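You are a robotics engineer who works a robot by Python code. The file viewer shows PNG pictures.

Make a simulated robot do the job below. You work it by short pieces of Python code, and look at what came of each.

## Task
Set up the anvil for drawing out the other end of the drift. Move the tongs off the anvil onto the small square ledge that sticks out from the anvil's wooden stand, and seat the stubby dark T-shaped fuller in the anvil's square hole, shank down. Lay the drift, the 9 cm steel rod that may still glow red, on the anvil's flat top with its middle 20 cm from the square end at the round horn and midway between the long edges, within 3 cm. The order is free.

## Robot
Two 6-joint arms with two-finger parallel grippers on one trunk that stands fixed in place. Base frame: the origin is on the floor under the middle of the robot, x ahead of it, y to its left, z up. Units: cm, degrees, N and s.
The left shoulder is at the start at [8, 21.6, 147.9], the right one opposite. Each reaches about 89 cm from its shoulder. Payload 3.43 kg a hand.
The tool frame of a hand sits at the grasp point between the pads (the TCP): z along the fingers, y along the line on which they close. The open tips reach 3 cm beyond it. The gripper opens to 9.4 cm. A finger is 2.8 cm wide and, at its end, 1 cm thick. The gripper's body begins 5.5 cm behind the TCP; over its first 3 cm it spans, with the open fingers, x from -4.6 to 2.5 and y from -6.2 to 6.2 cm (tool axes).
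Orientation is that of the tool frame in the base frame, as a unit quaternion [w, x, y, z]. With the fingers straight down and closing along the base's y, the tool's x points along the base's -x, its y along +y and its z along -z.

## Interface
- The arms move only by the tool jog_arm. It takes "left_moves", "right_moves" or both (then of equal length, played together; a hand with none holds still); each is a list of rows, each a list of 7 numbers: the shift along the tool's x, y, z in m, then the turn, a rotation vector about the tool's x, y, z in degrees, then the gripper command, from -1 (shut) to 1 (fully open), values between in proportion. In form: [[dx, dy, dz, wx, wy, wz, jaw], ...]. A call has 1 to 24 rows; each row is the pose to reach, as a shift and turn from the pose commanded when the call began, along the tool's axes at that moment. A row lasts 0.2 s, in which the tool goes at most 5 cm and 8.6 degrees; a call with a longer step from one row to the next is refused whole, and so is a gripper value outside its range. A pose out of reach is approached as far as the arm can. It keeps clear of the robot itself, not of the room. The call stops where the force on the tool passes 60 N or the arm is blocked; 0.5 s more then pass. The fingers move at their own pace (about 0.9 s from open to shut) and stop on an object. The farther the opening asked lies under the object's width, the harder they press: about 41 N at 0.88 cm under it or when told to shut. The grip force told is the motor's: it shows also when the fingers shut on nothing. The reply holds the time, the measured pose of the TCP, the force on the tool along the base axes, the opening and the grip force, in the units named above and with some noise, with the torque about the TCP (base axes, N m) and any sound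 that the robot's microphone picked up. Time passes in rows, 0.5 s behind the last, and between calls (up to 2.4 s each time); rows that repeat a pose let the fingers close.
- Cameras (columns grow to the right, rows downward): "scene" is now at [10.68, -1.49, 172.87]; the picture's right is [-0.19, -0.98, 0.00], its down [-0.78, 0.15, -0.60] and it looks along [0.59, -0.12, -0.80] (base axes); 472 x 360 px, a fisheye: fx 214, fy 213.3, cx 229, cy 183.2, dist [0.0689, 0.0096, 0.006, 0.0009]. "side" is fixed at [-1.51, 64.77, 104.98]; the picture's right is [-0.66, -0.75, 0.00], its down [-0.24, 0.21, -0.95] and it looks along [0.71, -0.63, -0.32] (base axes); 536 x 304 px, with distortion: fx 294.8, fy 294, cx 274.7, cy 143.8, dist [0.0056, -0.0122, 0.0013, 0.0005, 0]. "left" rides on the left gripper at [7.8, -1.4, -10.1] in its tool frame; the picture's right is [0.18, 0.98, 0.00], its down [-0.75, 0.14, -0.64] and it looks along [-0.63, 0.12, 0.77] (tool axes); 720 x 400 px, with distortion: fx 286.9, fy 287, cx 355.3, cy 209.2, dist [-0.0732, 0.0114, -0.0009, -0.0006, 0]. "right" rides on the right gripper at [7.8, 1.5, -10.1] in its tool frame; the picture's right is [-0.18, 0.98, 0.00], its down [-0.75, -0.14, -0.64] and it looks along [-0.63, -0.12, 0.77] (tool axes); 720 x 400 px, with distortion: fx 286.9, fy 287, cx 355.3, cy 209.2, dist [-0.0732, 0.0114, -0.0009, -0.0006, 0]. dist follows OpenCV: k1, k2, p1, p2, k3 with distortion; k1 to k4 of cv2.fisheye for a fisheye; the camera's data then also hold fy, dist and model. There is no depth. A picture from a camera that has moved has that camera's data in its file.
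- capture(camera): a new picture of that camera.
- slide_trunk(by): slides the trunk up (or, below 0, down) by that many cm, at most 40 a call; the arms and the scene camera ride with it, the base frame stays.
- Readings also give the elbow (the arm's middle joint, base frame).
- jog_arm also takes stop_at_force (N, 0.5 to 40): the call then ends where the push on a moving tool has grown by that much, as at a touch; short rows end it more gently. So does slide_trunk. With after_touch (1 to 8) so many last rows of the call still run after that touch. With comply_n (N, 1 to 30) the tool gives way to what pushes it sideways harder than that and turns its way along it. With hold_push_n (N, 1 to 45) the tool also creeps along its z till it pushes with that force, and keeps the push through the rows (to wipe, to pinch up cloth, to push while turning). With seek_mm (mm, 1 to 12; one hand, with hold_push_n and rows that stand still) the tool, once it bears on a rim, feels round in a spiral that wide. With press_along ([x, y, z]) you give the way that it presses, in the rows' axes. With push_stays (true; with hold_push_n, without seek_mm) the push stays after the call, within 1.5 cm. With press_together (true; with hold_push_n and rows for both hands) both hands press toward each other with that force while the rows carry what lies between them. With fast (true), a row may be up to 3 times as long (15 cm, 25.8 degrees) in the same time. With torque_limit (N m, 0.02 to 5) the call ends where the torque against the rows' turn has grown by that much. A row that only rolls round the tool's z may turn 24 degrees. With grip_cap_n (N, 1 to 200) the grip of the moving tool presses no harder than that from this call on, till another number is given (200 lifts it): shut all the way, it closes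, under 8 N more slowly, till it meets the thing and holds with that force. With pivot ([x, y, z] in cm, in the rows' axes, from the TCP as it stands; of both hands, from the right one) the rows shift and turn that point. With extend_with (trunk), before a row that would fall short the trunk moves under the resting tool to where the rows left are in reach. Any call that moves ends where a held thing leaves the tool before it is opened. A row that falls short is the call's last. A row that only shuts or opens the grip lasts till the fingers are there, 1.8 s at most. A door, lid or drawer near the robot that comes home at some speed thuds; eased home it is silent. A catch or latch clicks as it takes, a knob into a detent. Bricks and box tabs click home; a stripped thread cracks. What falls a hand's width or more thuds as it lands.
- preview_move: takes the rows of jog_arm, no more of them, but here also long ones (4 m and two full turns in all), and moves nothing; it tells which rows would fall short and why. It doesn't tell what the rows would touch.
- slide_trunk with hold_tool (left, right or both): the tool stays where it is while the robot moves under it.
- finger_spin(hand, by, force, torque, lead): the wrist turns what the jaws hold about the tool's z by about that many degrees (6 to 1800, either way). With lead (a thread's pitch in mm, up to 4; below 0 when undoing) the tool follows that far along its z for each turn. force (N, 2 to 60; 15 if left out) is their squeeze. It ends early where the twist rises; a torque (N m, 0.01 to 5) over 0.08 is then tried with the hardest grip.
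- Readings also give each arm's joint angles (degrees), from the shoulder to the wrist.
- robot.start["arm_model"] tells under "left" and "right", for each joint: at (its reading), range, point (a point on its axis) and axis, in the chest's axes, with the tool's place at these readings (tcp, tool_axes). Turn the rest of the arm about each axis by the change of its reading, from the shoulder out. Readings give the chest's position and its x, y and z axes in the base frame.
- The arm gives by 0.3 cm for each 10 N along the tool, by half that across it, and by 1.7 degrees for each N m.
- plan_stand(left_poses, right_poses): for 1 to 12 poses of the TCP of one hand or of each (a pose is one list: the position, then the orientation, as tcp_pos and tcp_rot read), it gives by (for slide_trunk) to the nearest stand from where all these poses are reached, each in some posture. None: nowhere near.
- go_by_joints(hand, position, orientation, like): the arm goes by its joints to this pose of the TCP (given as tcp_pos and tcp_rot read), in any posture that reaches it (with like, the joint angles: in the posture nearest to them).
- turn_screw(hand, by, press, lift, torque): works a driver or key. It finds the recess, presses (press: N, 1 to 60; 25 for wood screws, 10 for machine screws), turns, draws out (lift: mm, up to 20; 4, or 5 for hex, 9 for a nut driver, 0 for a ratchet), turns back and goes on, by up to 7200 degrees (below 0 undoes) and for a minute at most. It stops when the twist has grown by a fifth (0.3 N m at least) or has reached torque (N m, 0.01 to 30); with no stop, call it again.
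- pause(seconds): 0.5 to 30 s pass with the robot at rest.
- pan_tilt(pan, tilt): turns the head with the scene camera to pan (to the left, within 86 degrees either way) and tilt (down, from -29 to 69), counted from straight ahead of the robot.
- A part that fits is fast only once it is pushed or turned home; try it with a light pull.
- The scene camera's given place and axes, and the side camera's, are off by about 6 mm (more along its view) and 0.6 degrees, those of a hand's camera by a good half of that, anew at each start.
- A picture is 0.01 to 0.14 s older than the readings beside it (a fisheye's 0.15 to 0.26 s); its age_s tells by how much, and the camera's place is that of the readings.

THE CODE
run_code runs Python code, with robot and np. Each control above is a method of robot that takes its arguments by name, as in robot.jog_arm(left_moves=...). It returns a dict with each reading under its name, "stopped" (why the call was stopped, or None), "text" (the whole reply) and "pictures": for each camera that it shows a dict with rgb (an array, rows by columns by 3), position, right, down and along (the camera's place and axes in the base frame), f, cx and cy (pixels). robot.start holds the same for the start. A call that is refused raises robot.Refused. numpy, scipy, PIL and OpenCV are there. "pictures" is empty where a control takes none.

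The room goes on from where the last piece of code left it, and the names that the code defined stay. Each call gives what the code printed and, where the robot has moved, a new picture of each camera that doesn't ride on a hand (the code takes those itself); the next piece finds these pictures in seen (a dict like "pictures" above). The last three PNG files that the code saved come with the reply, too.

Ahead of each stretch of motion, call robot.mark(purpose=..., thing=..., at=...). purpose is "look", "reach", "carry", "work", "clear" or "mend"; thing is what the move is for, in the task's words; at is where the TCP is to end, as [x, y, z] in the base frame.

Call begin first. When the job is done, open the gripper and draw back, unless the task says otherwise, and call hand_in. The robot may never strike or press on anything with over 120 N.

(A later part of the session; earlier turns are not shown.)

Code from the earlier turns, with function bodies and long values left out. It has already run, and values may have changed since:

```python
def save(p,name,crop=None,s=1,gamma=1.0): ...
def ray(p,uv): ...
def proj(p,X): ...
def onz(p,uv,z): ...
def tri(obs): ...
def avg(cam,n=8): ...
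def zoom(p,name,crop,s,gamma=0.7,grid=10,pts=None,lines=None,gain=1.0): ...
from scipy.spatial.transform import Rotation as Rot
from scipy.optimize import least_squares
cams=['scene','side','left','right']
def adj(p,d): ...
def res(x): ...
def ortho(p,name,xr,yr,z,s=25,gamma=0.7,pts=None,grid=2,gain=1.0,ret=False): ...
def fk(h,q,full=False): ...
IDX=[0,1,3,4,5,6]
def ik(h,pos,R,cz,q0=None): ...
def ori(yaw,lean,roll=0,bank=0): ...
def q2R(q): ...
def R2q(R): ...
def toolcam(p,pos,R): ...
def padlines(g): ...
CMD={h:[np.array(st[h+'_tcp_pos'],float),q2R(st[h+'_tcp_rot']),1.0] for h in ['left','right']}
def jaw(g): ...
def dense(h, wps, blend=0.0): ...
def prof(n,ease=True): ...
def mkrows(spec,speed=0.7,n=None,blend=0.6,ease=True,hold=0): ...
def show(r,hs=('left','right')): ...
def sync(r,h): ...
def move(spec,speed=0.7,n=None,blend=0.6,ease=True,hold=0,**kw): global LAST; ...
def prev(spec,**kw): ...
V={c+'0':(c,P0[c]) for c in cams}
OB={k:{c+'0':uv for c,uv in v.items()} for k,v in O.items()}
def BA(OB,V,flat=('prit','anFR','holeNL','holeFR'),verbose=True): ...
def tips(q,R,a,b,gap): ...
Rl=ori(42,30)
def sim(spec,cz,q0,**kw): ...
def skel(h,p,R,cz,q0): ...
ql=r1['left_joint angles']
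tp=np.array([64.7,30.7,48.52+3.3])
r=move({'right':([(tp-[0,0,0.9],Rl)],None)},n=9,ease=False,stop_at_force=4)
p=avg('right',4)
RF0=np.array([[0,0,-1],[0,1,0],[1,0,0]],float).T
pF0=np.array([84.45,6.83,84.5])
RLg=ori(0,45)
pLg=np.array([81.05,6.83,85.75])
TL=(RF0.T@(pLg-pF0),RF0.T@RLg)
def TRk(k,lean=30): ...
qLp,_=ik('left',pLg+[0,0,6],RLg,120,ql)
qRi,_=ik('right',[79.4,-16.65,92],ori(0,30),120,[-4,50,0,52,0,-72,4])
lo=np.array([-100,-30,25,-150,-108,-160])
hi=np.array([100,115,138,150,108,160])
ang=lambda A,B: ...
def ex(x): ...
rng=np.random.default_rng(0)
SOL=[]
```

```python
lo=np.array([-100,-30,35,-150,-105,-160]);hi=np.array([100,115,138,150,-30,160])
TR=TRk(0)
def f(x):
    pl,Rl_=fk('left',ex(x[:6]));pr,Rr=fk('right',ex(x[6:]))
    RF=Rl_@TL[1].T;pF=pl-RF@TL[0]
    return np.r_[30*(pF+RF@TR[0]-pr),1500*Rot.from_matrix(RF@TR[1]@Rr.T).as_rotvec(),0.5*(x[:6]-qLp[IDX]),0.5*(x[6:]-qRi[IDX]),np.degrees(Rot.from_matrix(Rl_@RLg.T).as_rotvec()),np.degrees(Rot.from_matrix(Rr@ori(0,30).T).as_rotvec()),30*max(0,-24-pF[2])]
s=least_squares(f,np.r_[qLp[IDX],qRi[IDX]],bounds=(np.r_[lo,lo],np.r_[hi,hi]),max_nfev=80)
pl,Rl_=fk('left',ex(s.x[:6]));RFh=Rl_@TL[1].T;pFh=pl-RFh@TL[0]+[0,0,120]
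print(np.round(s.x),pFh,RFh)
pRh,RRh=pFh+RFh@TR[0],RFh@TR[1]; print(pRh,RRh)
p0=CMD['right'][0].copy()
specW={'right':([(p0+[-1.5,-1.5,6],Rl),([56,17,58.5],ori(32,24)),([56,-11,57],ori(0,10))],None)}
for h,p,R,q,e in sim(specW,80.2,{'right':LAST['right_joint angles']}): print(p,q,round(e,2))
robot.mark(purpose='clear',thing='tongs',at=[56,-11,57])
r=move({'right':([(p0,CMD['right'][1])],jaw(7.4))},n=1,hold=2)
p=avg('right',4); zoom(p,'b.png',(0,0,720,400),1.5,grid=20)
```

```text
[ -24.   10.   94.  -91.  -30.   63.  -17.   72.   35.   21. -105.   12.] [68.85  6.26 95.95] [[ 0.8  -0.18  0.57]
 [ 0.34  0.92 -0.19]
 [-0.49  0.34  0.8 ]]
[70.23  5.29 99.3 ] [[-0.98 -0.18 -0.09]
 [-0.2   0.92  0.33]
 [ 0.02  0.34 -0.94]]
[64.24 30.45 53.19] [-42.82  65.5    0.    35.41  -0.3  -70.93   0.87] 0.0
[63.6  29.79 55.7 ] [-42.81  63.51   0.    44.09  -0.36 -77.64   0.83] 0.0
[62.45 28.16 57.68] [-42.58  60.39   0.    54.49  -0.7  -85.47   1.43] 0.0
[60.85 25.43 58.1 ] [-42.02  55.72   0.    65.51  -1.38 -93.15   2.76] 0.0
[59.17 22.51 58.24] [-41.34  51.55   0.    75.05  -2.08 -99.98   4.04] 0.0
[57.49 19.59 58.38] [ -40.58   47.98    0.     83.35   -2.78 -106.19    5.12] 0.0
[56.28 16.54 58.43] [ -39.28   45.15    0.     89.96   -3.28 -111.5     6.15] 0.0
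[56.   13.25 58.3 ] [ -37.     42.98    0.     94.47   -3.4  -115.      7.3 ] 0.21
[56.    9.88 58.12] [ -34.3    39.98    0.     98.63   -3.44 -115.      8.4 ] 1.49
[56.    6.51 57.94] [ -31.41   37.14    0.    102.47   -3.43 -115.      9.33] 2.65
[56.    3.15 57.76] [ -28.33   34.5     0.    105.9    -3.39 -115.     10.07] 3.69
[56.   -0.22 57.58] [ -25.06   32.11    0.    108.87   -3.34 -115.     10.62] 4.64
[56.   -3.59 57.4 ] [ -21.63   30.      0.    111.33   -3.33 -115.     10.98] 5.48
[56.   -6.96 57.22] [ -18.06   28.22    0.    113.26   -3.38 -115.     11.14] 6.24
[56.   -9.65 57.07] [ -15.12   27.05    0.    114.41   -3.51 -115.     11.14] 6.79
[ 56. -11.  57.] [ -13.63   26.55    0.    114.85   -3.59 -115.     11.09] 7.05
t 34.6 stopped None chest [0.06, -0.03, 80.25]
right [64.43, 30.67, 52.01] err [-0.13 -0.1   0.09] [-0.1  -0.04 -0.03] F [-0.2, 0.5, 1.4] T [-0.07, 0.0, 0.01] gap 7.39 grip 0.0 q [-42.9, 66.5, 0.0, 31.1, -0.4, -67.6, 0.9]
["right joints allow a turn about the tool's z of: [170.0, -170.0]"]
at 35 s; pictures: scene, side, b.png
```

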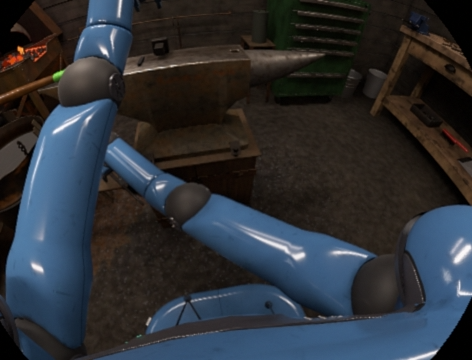

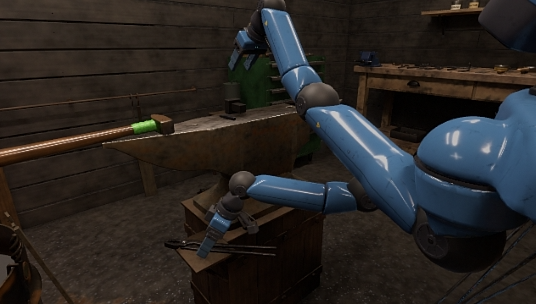

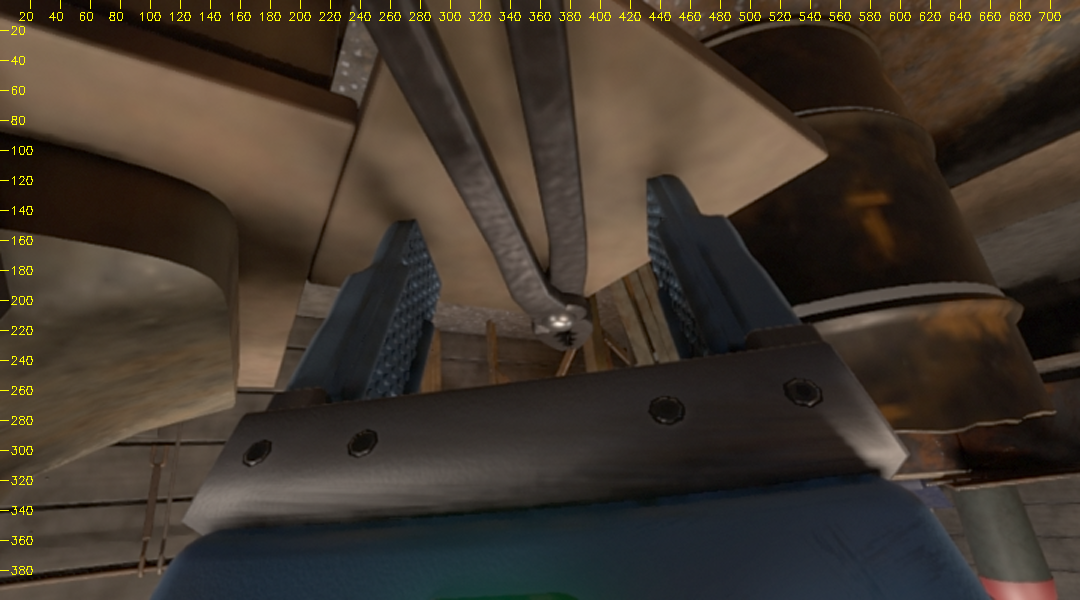

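```python
specW={'right':([(p0+[-1.5,-1.5,6],Rl),([60,17,59],ori(32,34)),([61.5,-13,59],ori(8,40))],None)}
for h,p,R,q,e in sim(specW,80.2,{'right':LAST['right_joint angles']}):
    A,*_=skel('left',CMD['left'][0],CMD['left'][1],80.2,ql);B,*_=skel('right',p,R,80.2,q)
    print(p,q,round(e,2),round(np.linalg.norm(A[:,None]-B[None],axis=2).min(),1))
lo=np.array([-100,-30,35,-45,-106,-160]);hi=np.array([100,115,138,45,-28,160])
for cz,zmin,xmax in [(120,95,90),(127,95,90),(120,60,60)]:
  for ln in [30,35]:
    TR=TRk(0,ln)
    def f(x):
        pl,Rl_=fk('left',ex(x[:6]));pr,Rr=fk('right',ex(x[6:]))
        RF=Rl_@TL[1].T;pF=pl-RF@TL[0]
        return np.r_[30*(pF+RF@TR[0]-pr),1500*Rot.from_matrix(RF@TR[1]@Rr.T).as_rotvec(),0.7*(x[:6]-qLp[IDX]),0.7*(x[6:]-qRi[IDX]),np.degrees(Rot.from_matrix(Rl_@RLg.T).as_rotvec()),np.degrees(Rot.from_matrix(Rr@ori(0,ln).T).as_rotvec()),30*max(0,zmin-cz-pF[2]),30*max(0,pF[0]-xmax)]
    s=least_squares(f,np.r_[qLp[IDX],qRi[IDX]],bounds=(np.r_[lo,lo],np.r_[hi,hi]),max_nfev=80)
    pl,Rl_=fk('left',ex(s.x[:6]));RFh=Rl_@TL[1].T;pFh=pl-RFh@TL[0]+[0,0,cz]
    print(cz,ln,round(s.cost),np.round(s.x),pFh,RFh[:,2],round(ang(Rl_,RLg)),round(ang(RFh,np.eye(3))))
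```

```text
[64.24 30.45 53.21] [-42.82  65.49   0.    35.46  -0.3  -70.97   0.87] 0.0 22.7
[63.6  29.77 55.74] [-42.8   63.46   0.    44.25  -0.36 -77.72   0.83] 0.0 22.3
[62.78 27.96 57.77] [-42.3   59.85   0.    55.41  -0.74 -84.84   1.28] 0.0 21.7
[61.96 24.88 58.31] [-41.12  54.43   0.    67.47  -1.47 -90.51   2.25] 0.0 21.3
[61.14 21.58 58.6 ] [-39.71  49.6    0.    77.75  -2.21 -94.91   3.13] 0.0 20.4
[60.39 18.28 58.87] [-38.12  45.53   0.    86.4   -2.86 -98.48   3.79] 0.0 19.6
[60.12 14.92 58.99] [ -36.02   42.35    0.     92.94   -3.33 -101.02    4.02] 0.0 19.7
[60.27 11.52 59.  ] [ -33.47   39.83    0.     97.88   -3.6  -102.76    3.9 ] 0.0 20.5
[60.44  8.11 59.  ] [ -30.71   37.58    0.    102.22   -3.72 -104.17    3.67] 0.0 21.7
[60.61  4.71 59.  ] [ -27.76   35.56    0.    106.04   -3.69 -105.28    3.35] 0.0 23.3
[60.78  1.3  59.  ] [ -24.6    33.75    0.    109.39   -3.5  -106.11    2.96] 0.0 25.1
[60.96 -2.1  59.  ] [ -21.26   32.16    0.    112.26   -3.14 -106.68    2.51] 0.0 27.1
[61.13 -5.51 59.  ] [ -17.73   30.78    0.    114.66   -2.62 -106.99    2.02] 0.0 29.2
[61.3  -8.91 59.  ] [ -14.04   29.62    0.    116.59   -1.95 -107.06    1.49] 0.0 31.5
[ 61.43 -11.64  59.  ] [ -10.99   28.85    0.    117.8    -1.31 -106.94    1.05] 0.0 33.3
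[ 61.5 -13.   59. ] [  -9.44   28.52    0.    118.29   -0.96 -106.83    0.82] 0.0 34.3
120 30 5421 [ -18.    6.  109.  -20.  -28.  -13.  -13.   69.   35.   35. -106.   27.] [67.28  5.78 94.99] [ 0.66 -0.46  0.59] 55 54
120 35 4640 [ -23.   10.  103.  -36.  -28.    9.  -12.   70.   35.   27. -106.   24.] [68.99  2.47 94.99] [ 0.67 -0.37  0.64] 52 50
127 30 5385 [ -23.    1.  106.  -35.  -28.    4.  -12.   62.   35.   36. -106.   24.] [64.38  4.35 95.  ] [ 0.73 -0.44  0.53] 51 58
127 35 4624 [ -25.    8.  101.  -40.  -28.   15.  -11.   67.   35.   27. -106.   24.] [67.8   1.2  98.19] [ 0.7  -0.37  0.61] 49 53
120 30 5419 [ -27.   -5.  102.  -45.  -28.   21.  -12.   55.   35.   34. -106.   24.] [60.03  2.92 80.11] [ 0.78 -0.41  0.47] 44 62
120 35 4930 [ -29.   -4.  100.  -41.  -28.   27.  -13.   55.   35.   25. -106.   28.] [60.08  1.33 78.67] [ 0.81 -0.33  0.48] 37 62
at 35 s; pictures: none, as the robot has not moved
```

```python
robot.mark(purpose='clear',thing='tongs',at=[61.5,-13,99])
r=move(specW)
assert not r['stopped']
r=robot.slide_trunk(by=40,hold_tool='left'); CMD['right'][0]=CMD['right'][0]+[0,0,40]; show(r); r6=r
P6={c:avg(c,4) for c in cams}
zoom(P6['side'],'a.png',(140,40,400,290),4,gamma=0.6,grid=20)
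zoom(P6['right'],'b.png',(0,0,720,400),2.1,grid=20)
zoom(P6['left'],'c.png',(0,0,720,400),2.1,grid=20)
```

```text
t 38.4 stopped None chest [0.08, -0.03, 80.25]
right [61.57, -13.16, 58.77] err [ 0.07 -0.16 -0.23] [0.06 0.16 0.2 ] F [0.4, 0.7, 0.4] T [0.0, 0.0, 0.0] gap 7.39 grip 0.1 q [-9.1, 28.1, 0.0, 118.3, -0.6, -106.5, 0.5]
["right joints allow a turn about the tool's z of: [170.0, -170.0]"]
t 44.7 stopped None chest [0.12, -0.04, 120.35]
left [78.05, 7.63, 100.24] err [ 0.05  0.13 -0.26] [-0.03  0.33 -0.13] F [-0.7, 0.7, -0.2] T [-0.01, 0.02, 0.02] gap 4.84 grip 0.1 q [-13.8, 48.2, 0.0, 78.3, -8.9, -82.5, 10.2]
right [61.56, -13.22, 98.71] err [ 0.06 -0.22 -0.29] [-0.02  0.11  0.42] F [0.8, 0.1, 0.1] T [-0.05, 0.0, -0.01] gap 7.39 grip 0.0 q [-9.2, 28.3, 0.0, 118.2, -0.7, -106.5, 0.5]
at 45 s; pictures: scene, side, a.png, b.png, c.png
```

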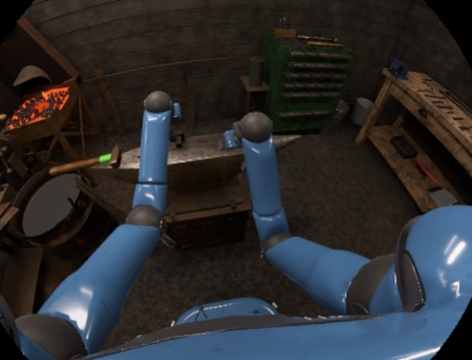

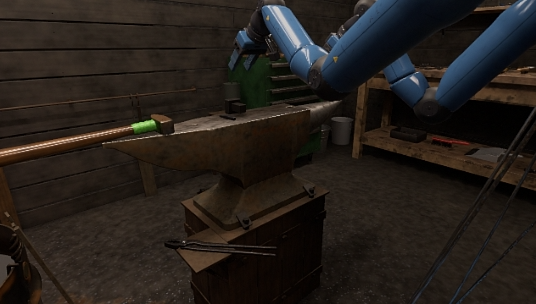

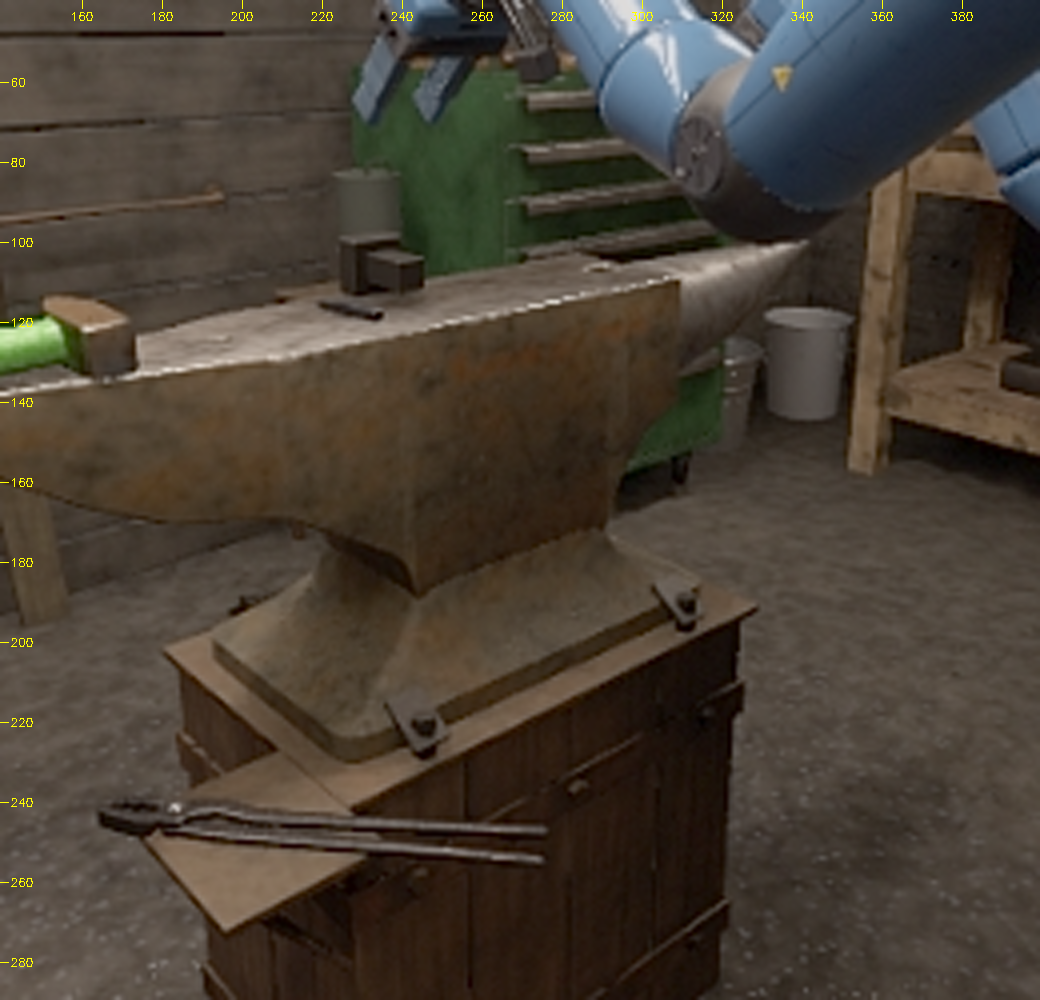

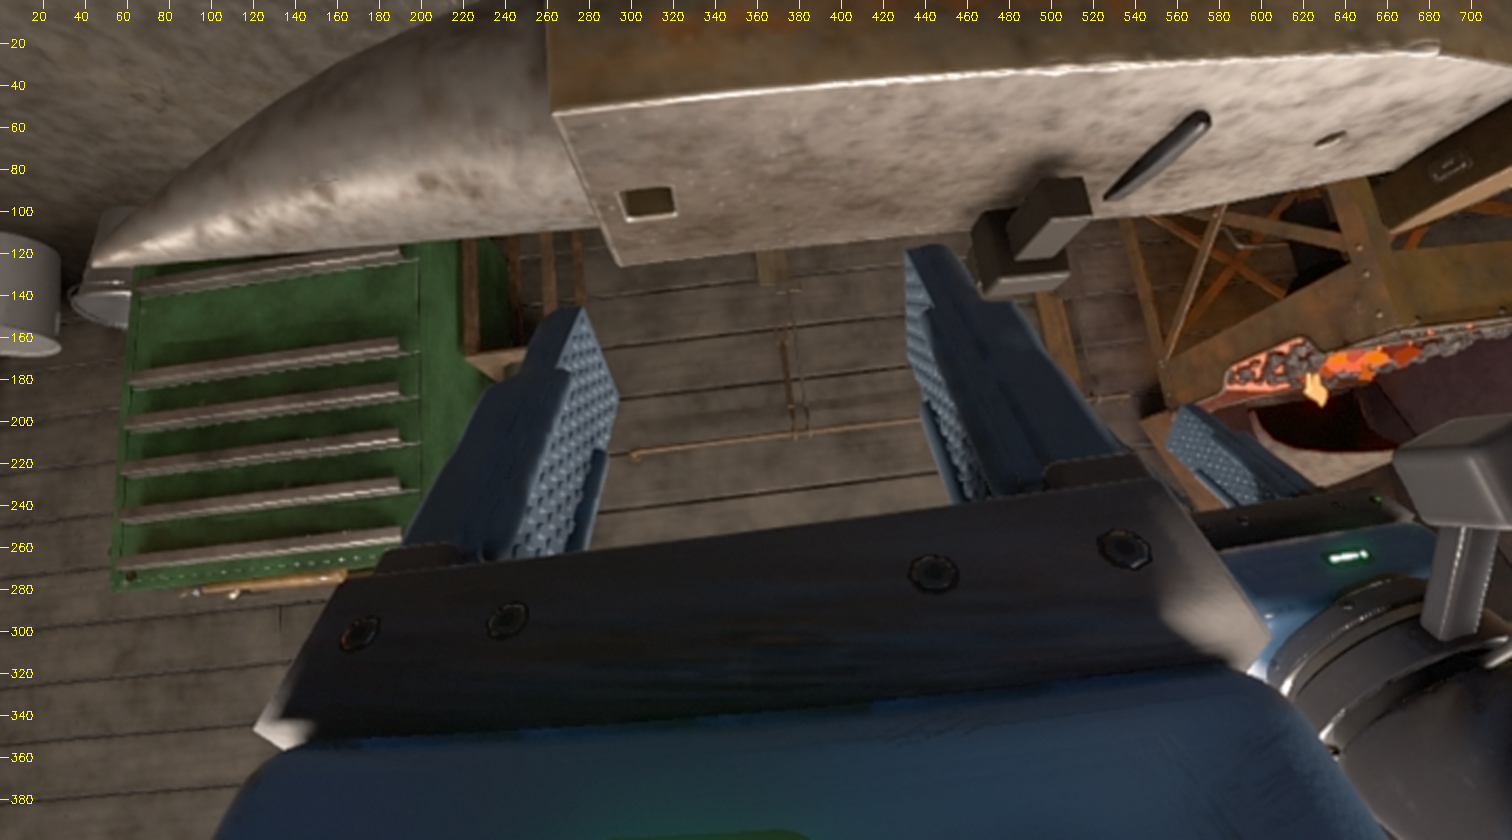

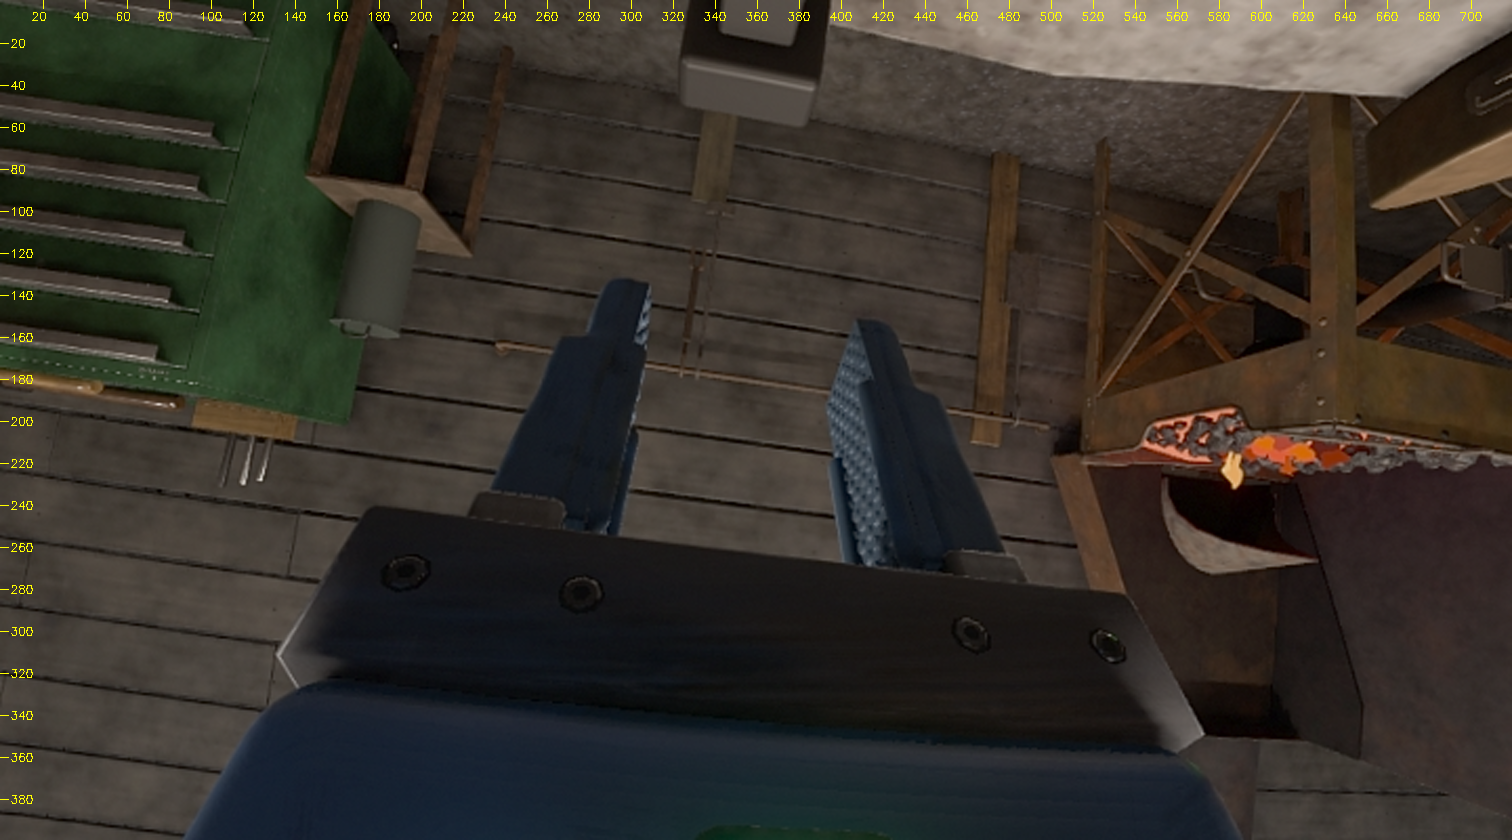

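```python
CMD['left'][0]=CMD['left'][0]+[0.07,0.15,-0.23]; CMD['right'][0]=CMD['right'][0]+[0.06,-0.19,-0.26]
CMD['left'][1]=Rot.from_rotvec(np.radians([-0.05,0.2,-0.2])).as_matrix()@CMD['left'][1]
CMD['right'][1]=Rot.from_rotvec(np.radians([0,0.13,0.3])).as_matrix()@CMD['right'][1]
pLg=np.array([81.0,6.83,85.75]); TL=(RF0.T@(pLg-pF0),RF0.T@RLg)
robot.mark(purpose='reach',thing='fuller',at=pLg.tolist())
r=move({'left':([(pLg+[-0.9,0,4],RLg),(pLg,RLg)],None)},speed=0.45)
P7={c:avg(c,4) for c in cams}
zoom(P7['left'],'a.png',(230,90,490,280),4,gamma=0.55,grid=20)
zoom(P7['right'],'b.png',(440,20,720,200),4,grid=20)
zoom(P6['right'],'c.png',(255,40,345,135),11,grid=5)
```

```text
t 47.0 stopped None chest [0.14, -0.04, 120.34]
left [81.07, 7.01, 85.7] err [ 0.07  0.18 -0.05] [-0.02 -0.28 -0.26] F [-0.5, -0.5, -0.6] T [-0.04, -0.02, -0.02] gap 4.84 grip 0.0 q [-14.1, 45.5, 0.0, 56.1, -11.6, -57.7, 16.2]
["left joints allow a turn about the tool's z of: [190.0, -150.0]"]
at 47 s; pictures: scene, side, a.png, b.png, c.png
```

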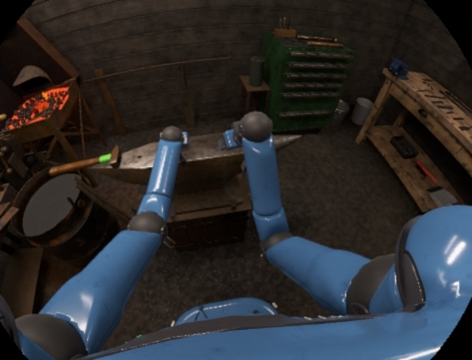

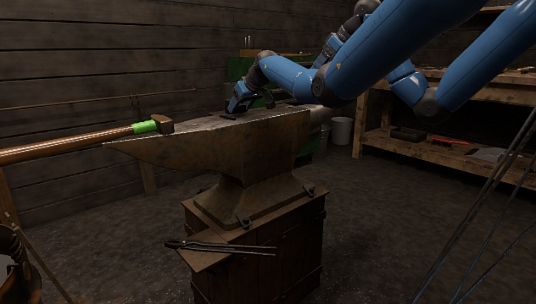

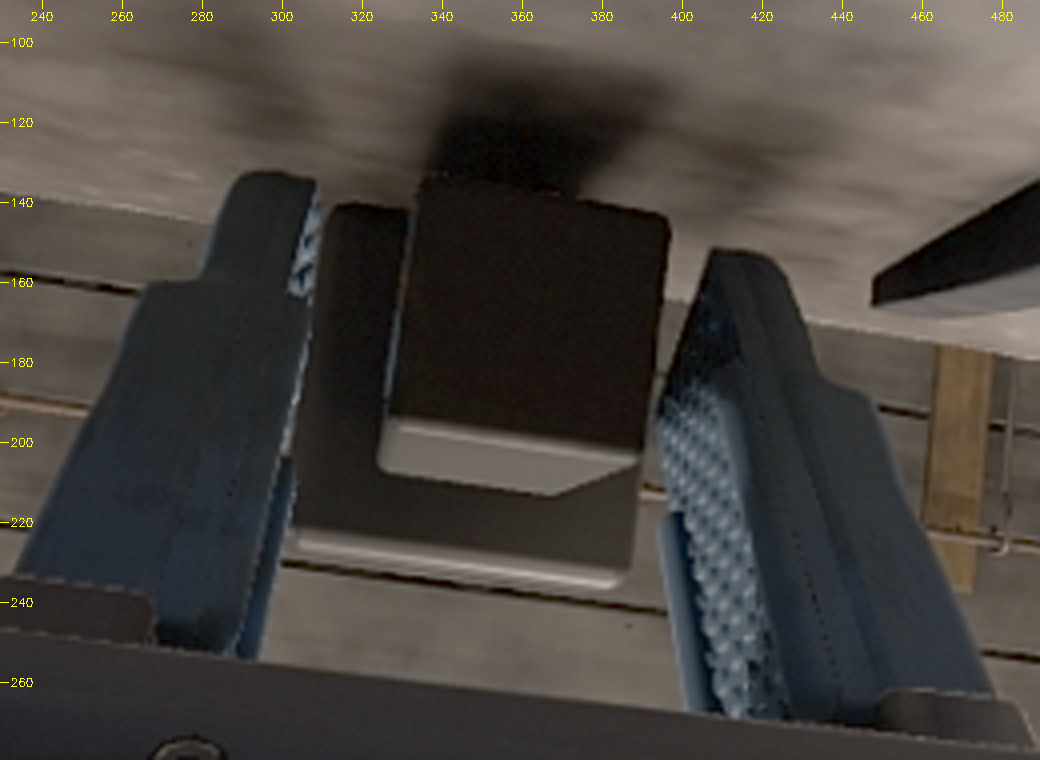

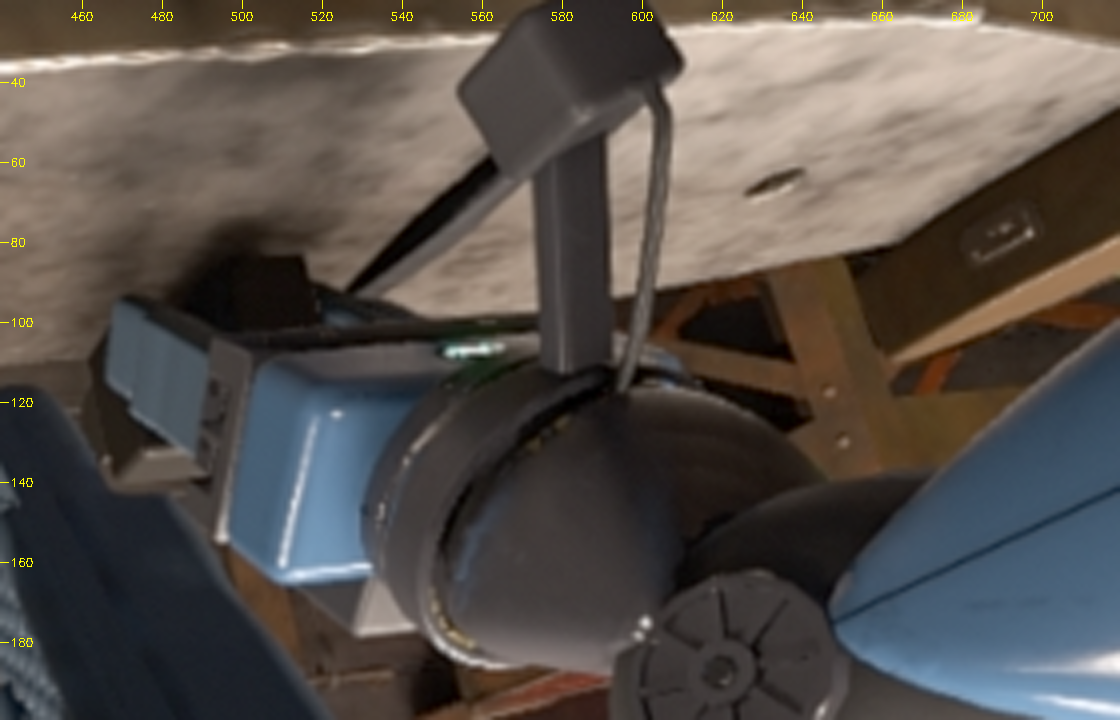

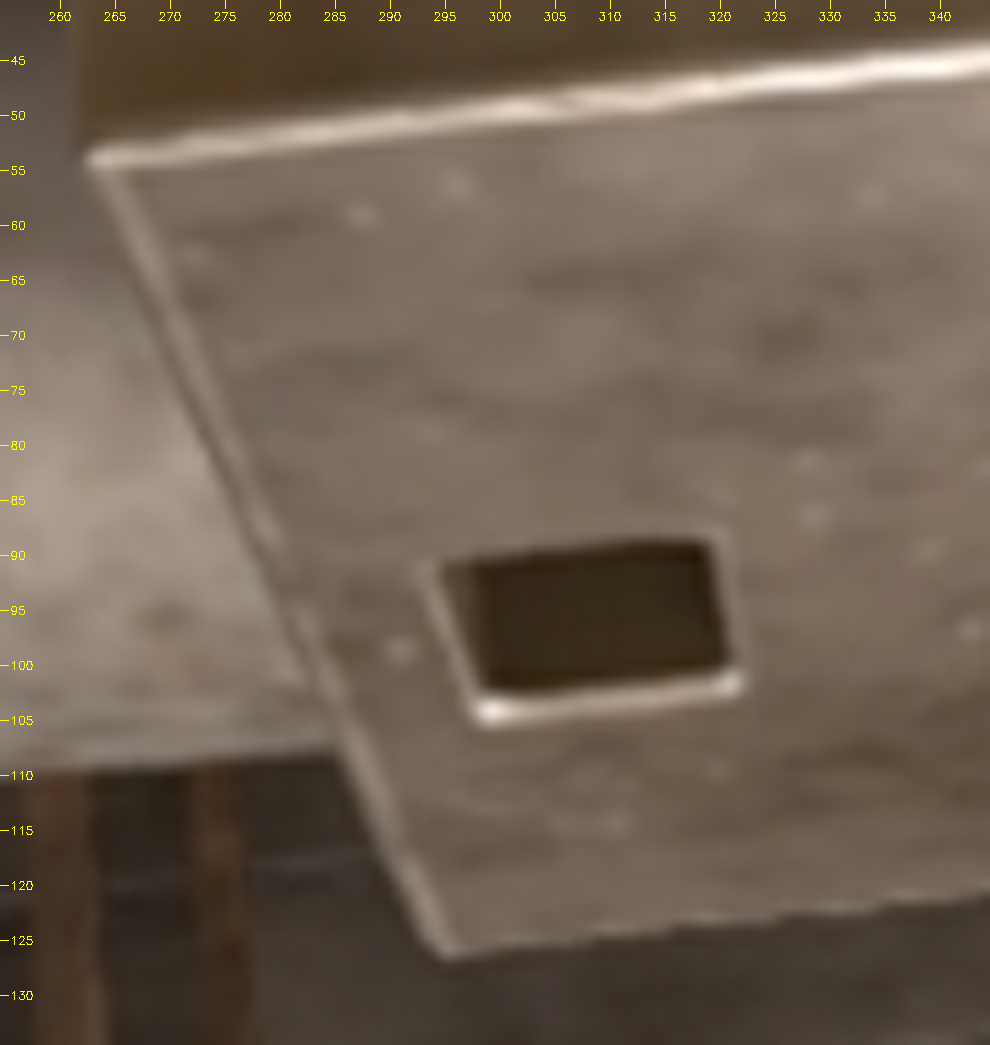

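```python
r=move({'left':([(pLg+[0,-0.12,0],RLg)],-1.0)},n=1,hold=4); r8=r
PL8=avg('left',4); zoom(PL8,'a.png',(270,100,440,260),5,gamma=0.55,grid=10)
robot.mark(purpose='carry',thing='fuller',at=[66,4,93.5])
r=move({'left':([(pLg+[-1,-0.3,4.5],RLg)],None)},n=5,hold=2); r9=r
PL9=avg('left',4); zoom(PL9,'b.png',(270,100,440,260),5,gamma=0.55,grid=10)
p=avg('side',4); zoom(p,'c.png',(200,50,320,130),8,gamma=0.6,grid=10)
```

```text
t 48.1 stopped None chest [0.17, -0.04, 120.34]
left [81.04, 6.66, 85.72] err [ 0.04 -0.05 -0.03] [-0.02 -0.28 -0.26] F [2.3, -0.2, 0.4] T [0.05, -0.08, 0.01] gap 3.13 grip 40.8 q [-14.2, 45.5, 0.0, 56.1, -11.8, -57.8, 16.3]
["left joints allow a turn about the tool's z of: [190.0, -150.0]"]
t 49.8 stopped None chest [0.24, -0.05, 120.26]
left [79.99, 6.58, 90.33] err [-0.01  0.05  0.08] [-0.02  0.08 -0.26] F [0.9, -0.1, -5.9] T [0.01, 0.09, 0.0] gap 3.12 grip 41.3 q [-14.6, 45.0, 0.0, 65.4, -11.1, -66.7, 14.8]
["left joints allow a turn about the tool's z of: [180.0, -150.0]"]
at 50 s; pictures: scene, side, a.png, b.png, c.png
```

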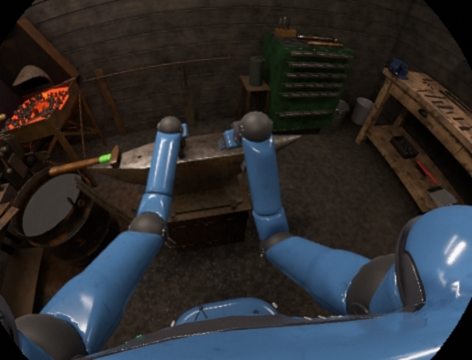

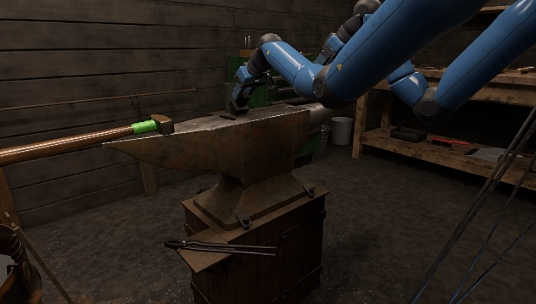

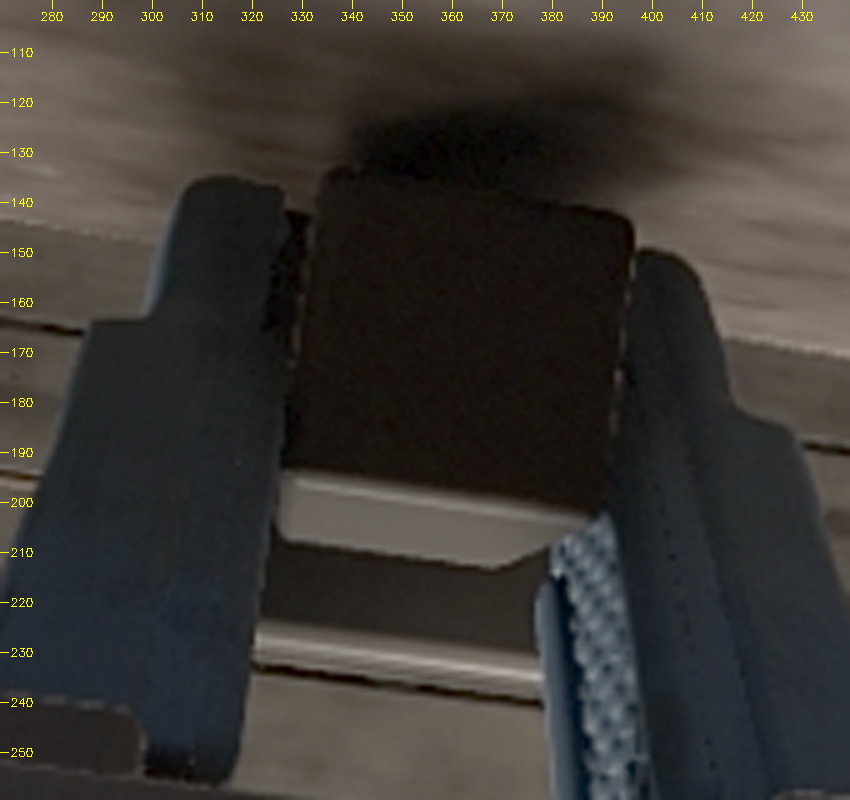

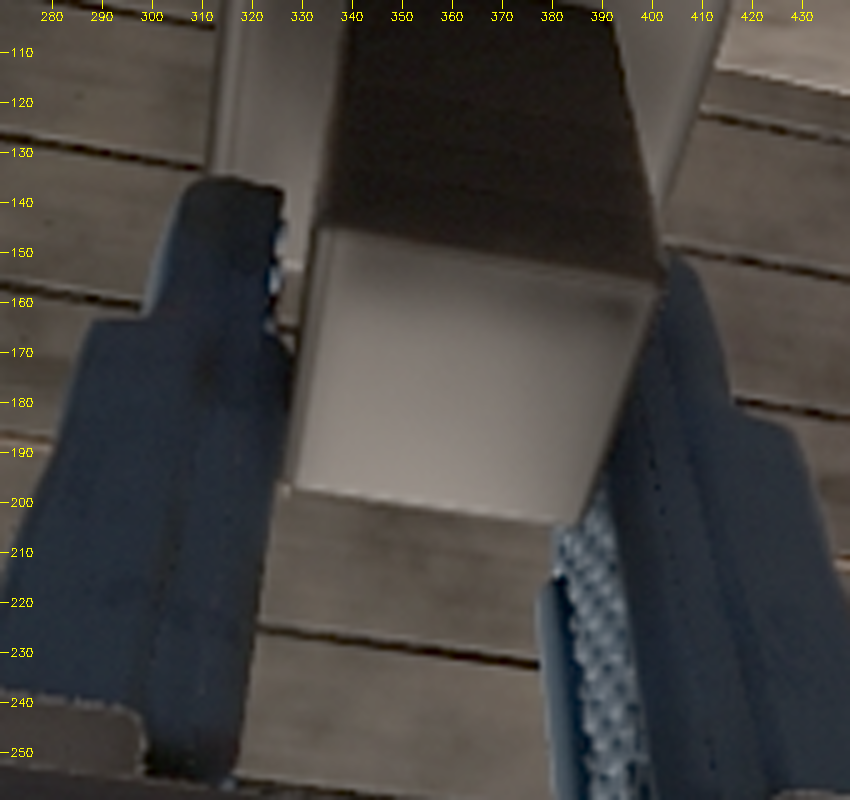

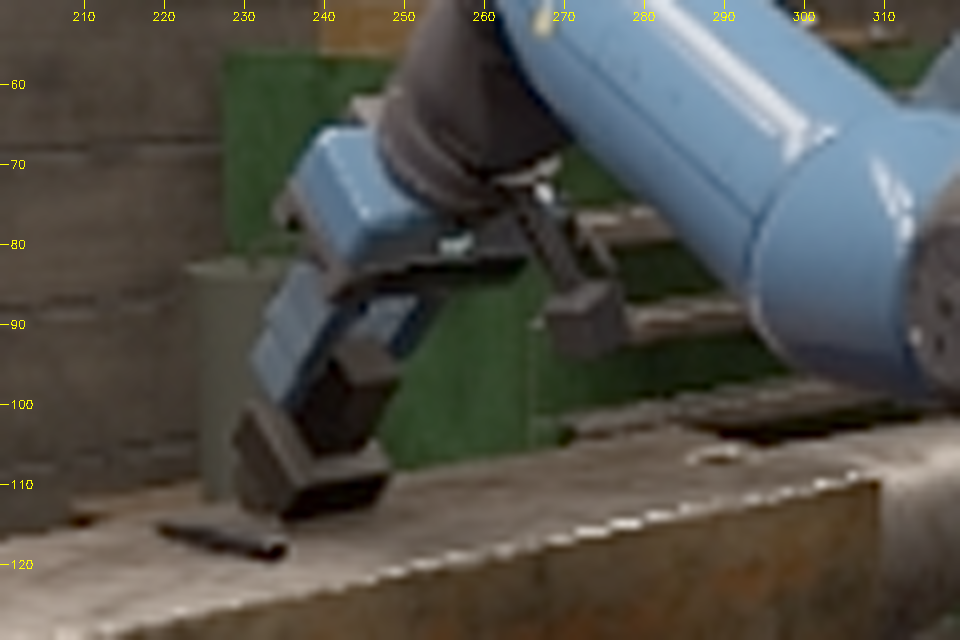

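```python
P9={c:avg(c,6) for c in cams}
zoom(P9['left'],'a.png',(280,20,460,230),5,gamma=0.5,grid=10)
zoom(P9['right'],'b.png',(450,60,580,170),9,gamma=0.5,grid=10)
zoom(P9['side'],'c.png',(215,75,265,125),18,gamma=0.5,grid=5)
```

```text
at 50 s; pictures: a.png, b.png, c.png
```

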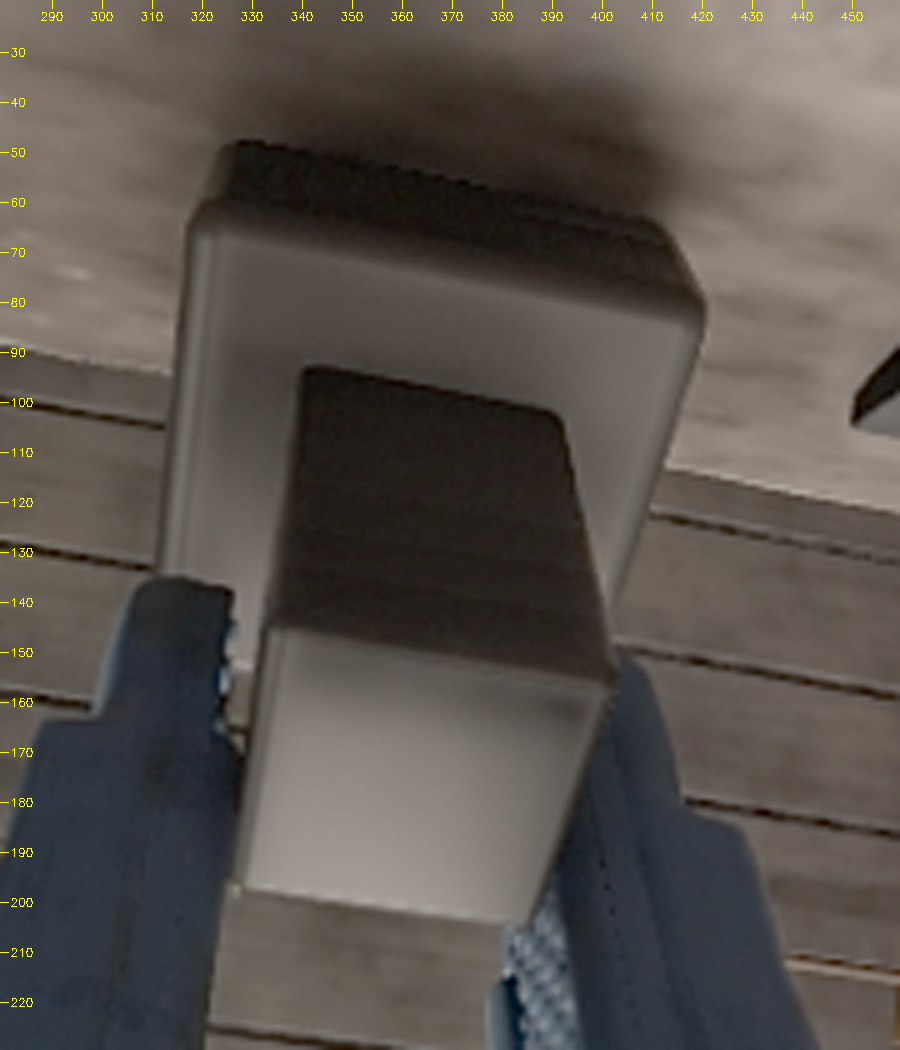

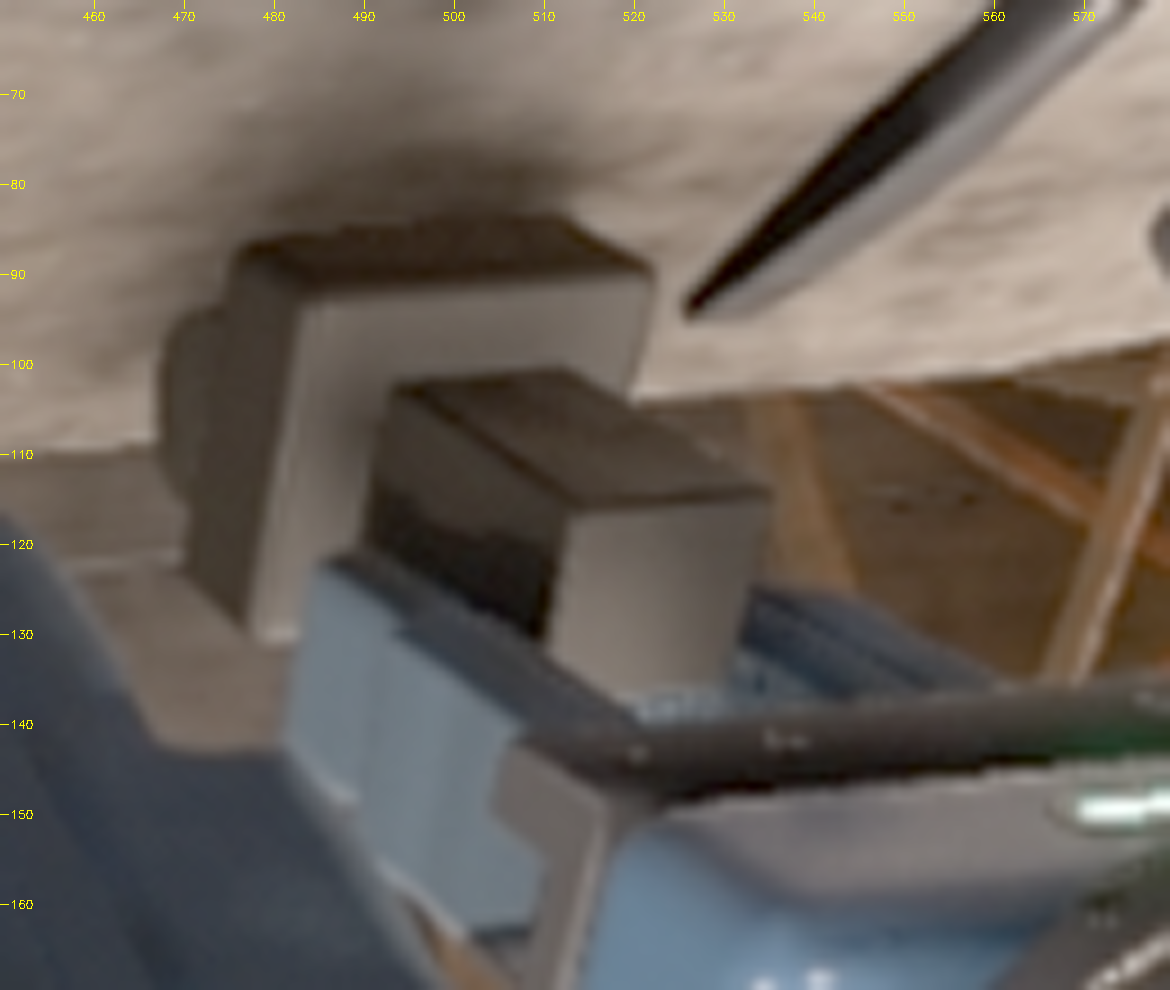

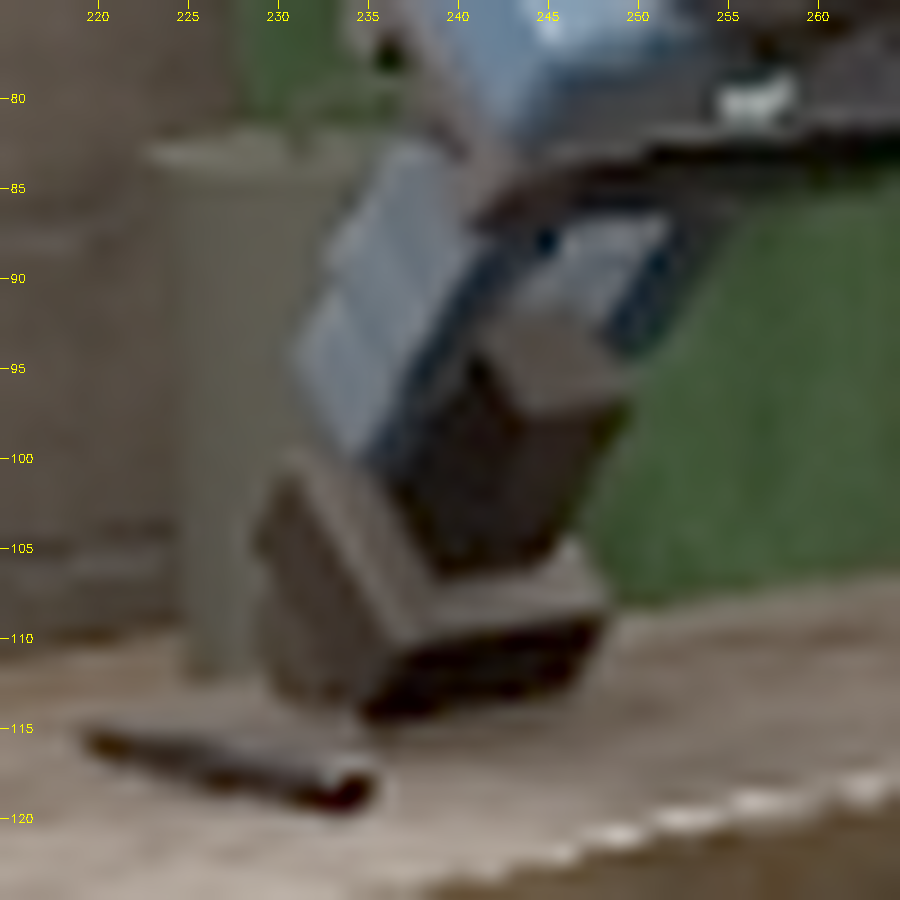

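```python
V['right6']=('right',P6['right']); V['left9']=('left',P9['left']); V['left7']=('left',P7['left']); V['right9']=('right',P9['right'])
for v in ['right6','right9']:
    OB['holeNL'][v]=(319.7,88); OB['holeFR'][v]=(298,104.7); OB['anFR'][v]=(294.7,126.8); OB['anNR'][v]=(262.3,53.3)
OB['prit']['right6']=(633,65.3)
OB['shTL']['left7']=(390.3,202.5);OB['shTR']['left7']=(326.8,193.3);OB['shBR']['left7']=(334.3,132.3);OB['colBR']['left7']=(311.7,139);OB['shRootR']['left7']=(324,207.3);OB['shRootL']['left7']=(368.5,213.6)
OB['a_shBR']=dict(left9=(333,143.5),right9=(512.7,115.8),side0=(250,96.2))
OB['a_shBL']=dict(left9=(403.5,155.3),right9=(535.5,114),side0=(243.7,98))
OB['a_shTL']=dict(left9=(385.5,205),right9=(530,135.3),side0=(240,93))
OB['a_rootBR']=dict(left9=(340,92.3),right9=(493,102))
OB['a_rootBL']=dict(left9=(392.3,101.8),right9=(512,100.3))
OB['a_colBR']=dict(left9=(317.5,61),right9=(483,92),side0=(248.6,108.2))
OB['a_colBL']=dict(left9=(422,80.5),right9=(522.6,89.3),side0=(237,110.6))
OB['a_topBR']=dict(left9=(324.5,46.7),right9=(476,86.3),side0=(246.5,112.5))
OB['a_topBL']=dict(left9=(412,63),right9=(512.5,83.3),side0=(235,115))
OB['a_colTR']=dict(right9=(477,131),left9=(309,150))
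del OB['a_colTR']
D,Q,X=BA(OB,V,verbose=False); print(D)
for k in X:
    if k[:2] in('a_','sh','co','ho','an'): print(k,X[k],{v:np.round(proj(Q[v],X[k])-uv,1).tolist() for v,uv in OB[k].items()})
R=q2R(r9['left_tcp_rot'])
for k in X:
    if k[:2]=='a_': print(k,R.T@(X[k]-r9['left_tcp_pos']))
```

```text
{'scene': array([ 0.  ,  0.04,  0.15,  0.01, -0.02, -0.14]), 'side': array([ 0.19, -0.06, -0.05,  0.01,  0.11, -0.04]), 'left': array([ 0.05, -0.04, -0.27,  0.16,  0.01,  0.19]), 'right': array([ 0.09,  0.42,  0.45, -0.16, -0.04,  0.09])}
anNR [ 72.43 -19.72  81.91] {'right0': [-0.0, 0.3], 'side0': [0.6, -0.0], 'right6': [0.0, -0.2], 'right9': [0.1, 0.0]}
anFR [ 87.21 -19.73  81.98] {'left0': [-0.3, -0.3], 'scene0': [-1.0, 0.2], 'left1': [0.0, -0.3], 'right1': [-0.0, -0.0], 'right2': [0.3, 0.4], 'right3': [-0.4, 0.2], 'right6': [-0.1, -0.2], 'right9': [-0.0, -0.0]}
horn [ 79.78 -50.31  81.11] {'side0': [-0.2, -0.1], 'scene0': [0.1, 0.2]}
holeNL [ 78.75 -15.13  82.03] {'right0': [0.6, -0.2], 'right1': [0.0, 0.2], 'right2': [-0.1, -0.4], 'right3': [-0.0, -0.0], 'right6': [0.0, 0.1], 'right9': [0.0, 0.3]}
holeFR [ 81.61 -18.14  82.03] {'right0': [-0.5, 0.2], 'right1': [0.1, 0.1], 'left0': [-0.0, 1.4], 'right2': [-0.1, -0.0], 'right3': [0.1, -0.4], 'right6': [0.2, -0.1], 'right9': [0.2, 0.1]}
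colTR [84.47  4.36 86.93] {'left1': [0.1, 0.2], 'right1': [-0.0, -0.8], 'side0': [0.1, -0.4], 'scene0': [0.3, -0.2]}
colTL [84.54  9.37 86.92] {'left1': [-0.2, 0.1], 'right1': [0.1, -0.3], 'side0': [-0.9, -0.4], 'scene0': [-0.6, 0.3]}
colBR [84.37  4.33 82.17] {'left1': [0.2, -0.4], 'right1': [-0.1, -0.2], 'left7': [-0.1, 0.3]}
colFTL [86.96  9.34 87.12] {'left1': [-0.1, 0.0], 'right1': [0.1, -0.1], 'side0': [-0.3, -0.1]}
shRootR [84.33  5.54 85.92] {'left1': [0.4, 0.2], 'right1': [0.3, 0.4], 'left7': [-0.4, -0.3]}
shRootL [84.32  8.14 85.95] {'left1': [-1.0, 0.1], 'right1': [-0.2, -0.3], 'left7': [0.5, 0.1]}
shTL [79.5   8.15 85.79] {'left1': [-0.2, -0.0], 'side0': [-0.3, -0.5], 'scene0': [-0.3, 0.0], 'left7': [0.1, -0.0]}
shTR [79.53  5.56 85.79] {'left1': [0.5, 0.0], 'side0': [-0.1, 0.2], 'scene0': [0.3, -0.3], 'left0': [-0.1, -0.2], 'left7': [-0.2, 0.0]}
shBR [79.54  5.53 83.27] {'left1': [0.1, 0.1], 'left0': [0.0, -0.2], 'left7': [-0.0, -0.0]}
a_shBR [77.26  5.26 88.58] {'left9': [-0.0, -0.1], 'right9': [0.2, 0.4], 'side0': [-0.0, 0.6]}
a_shBL [77.21  7.85 88.6 ] {'left9': [0.0, -0.1], 'right9': [-0.0, 0.2], 'side0': [0.1, -0.4]}
a_shTL [78.92  7.79 90.28] {'left9': [0.2, -0.0], 'right9': [-0.4, -0.0], 'side0': [0.7, -1.1]}
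a_rootBR [80.28  5.27 85.06] {'left9': [-0.0, 0.0], 'right9': [-0.0, -0.1]}
a_rootBL [80.56  7.9  84.9 ] {'left9': [-0.0, 0.0], 'right9': [-0.0, -0.1]}
a_colBR [79.77  4.04 83.98] {'left9': [0.0, -0.1], 'right9': [0.1, 0.4], 'side0': [0.1, 0.4]}
a_colBL [79.71  9.05 83.98] {'left9': [-0.1, 0.1], 'right9': [0.1, -0.5], 'side0': [-0.1, 0.1]}
a_topBR [81.15  4.14 82.25] {'left9': [-0.1, 0.0], 'right9': [0.2, 0.0], 'side0': [-0.2, 0.4]}
a_topBL [80.99  8.82 82.29] {'left9': [0.1, 0.2], 'right9': [-0.4, -0.4], 'side0': [0.5, -0.2]}
a_shBR [ 3.16 -1.33 -0.69]
a_shBL [ 3.19  1.26 -0.74]
a_shTL [ 0.79  1.21 -0.72]
a_rootBR [ 3.52 -1.31  3.94]
a_rootBL [3.44 1.32 4.24]
a_colBR [ 4.63 -2.54  4.35]
a_colBL [4.69 2.47 4.29]
a_topBR [ 4.87 -2.43  6.55]
a_topBL [4.98 2.25 6.39]
at 50 s; pictures: none, as the robot has not moved
```

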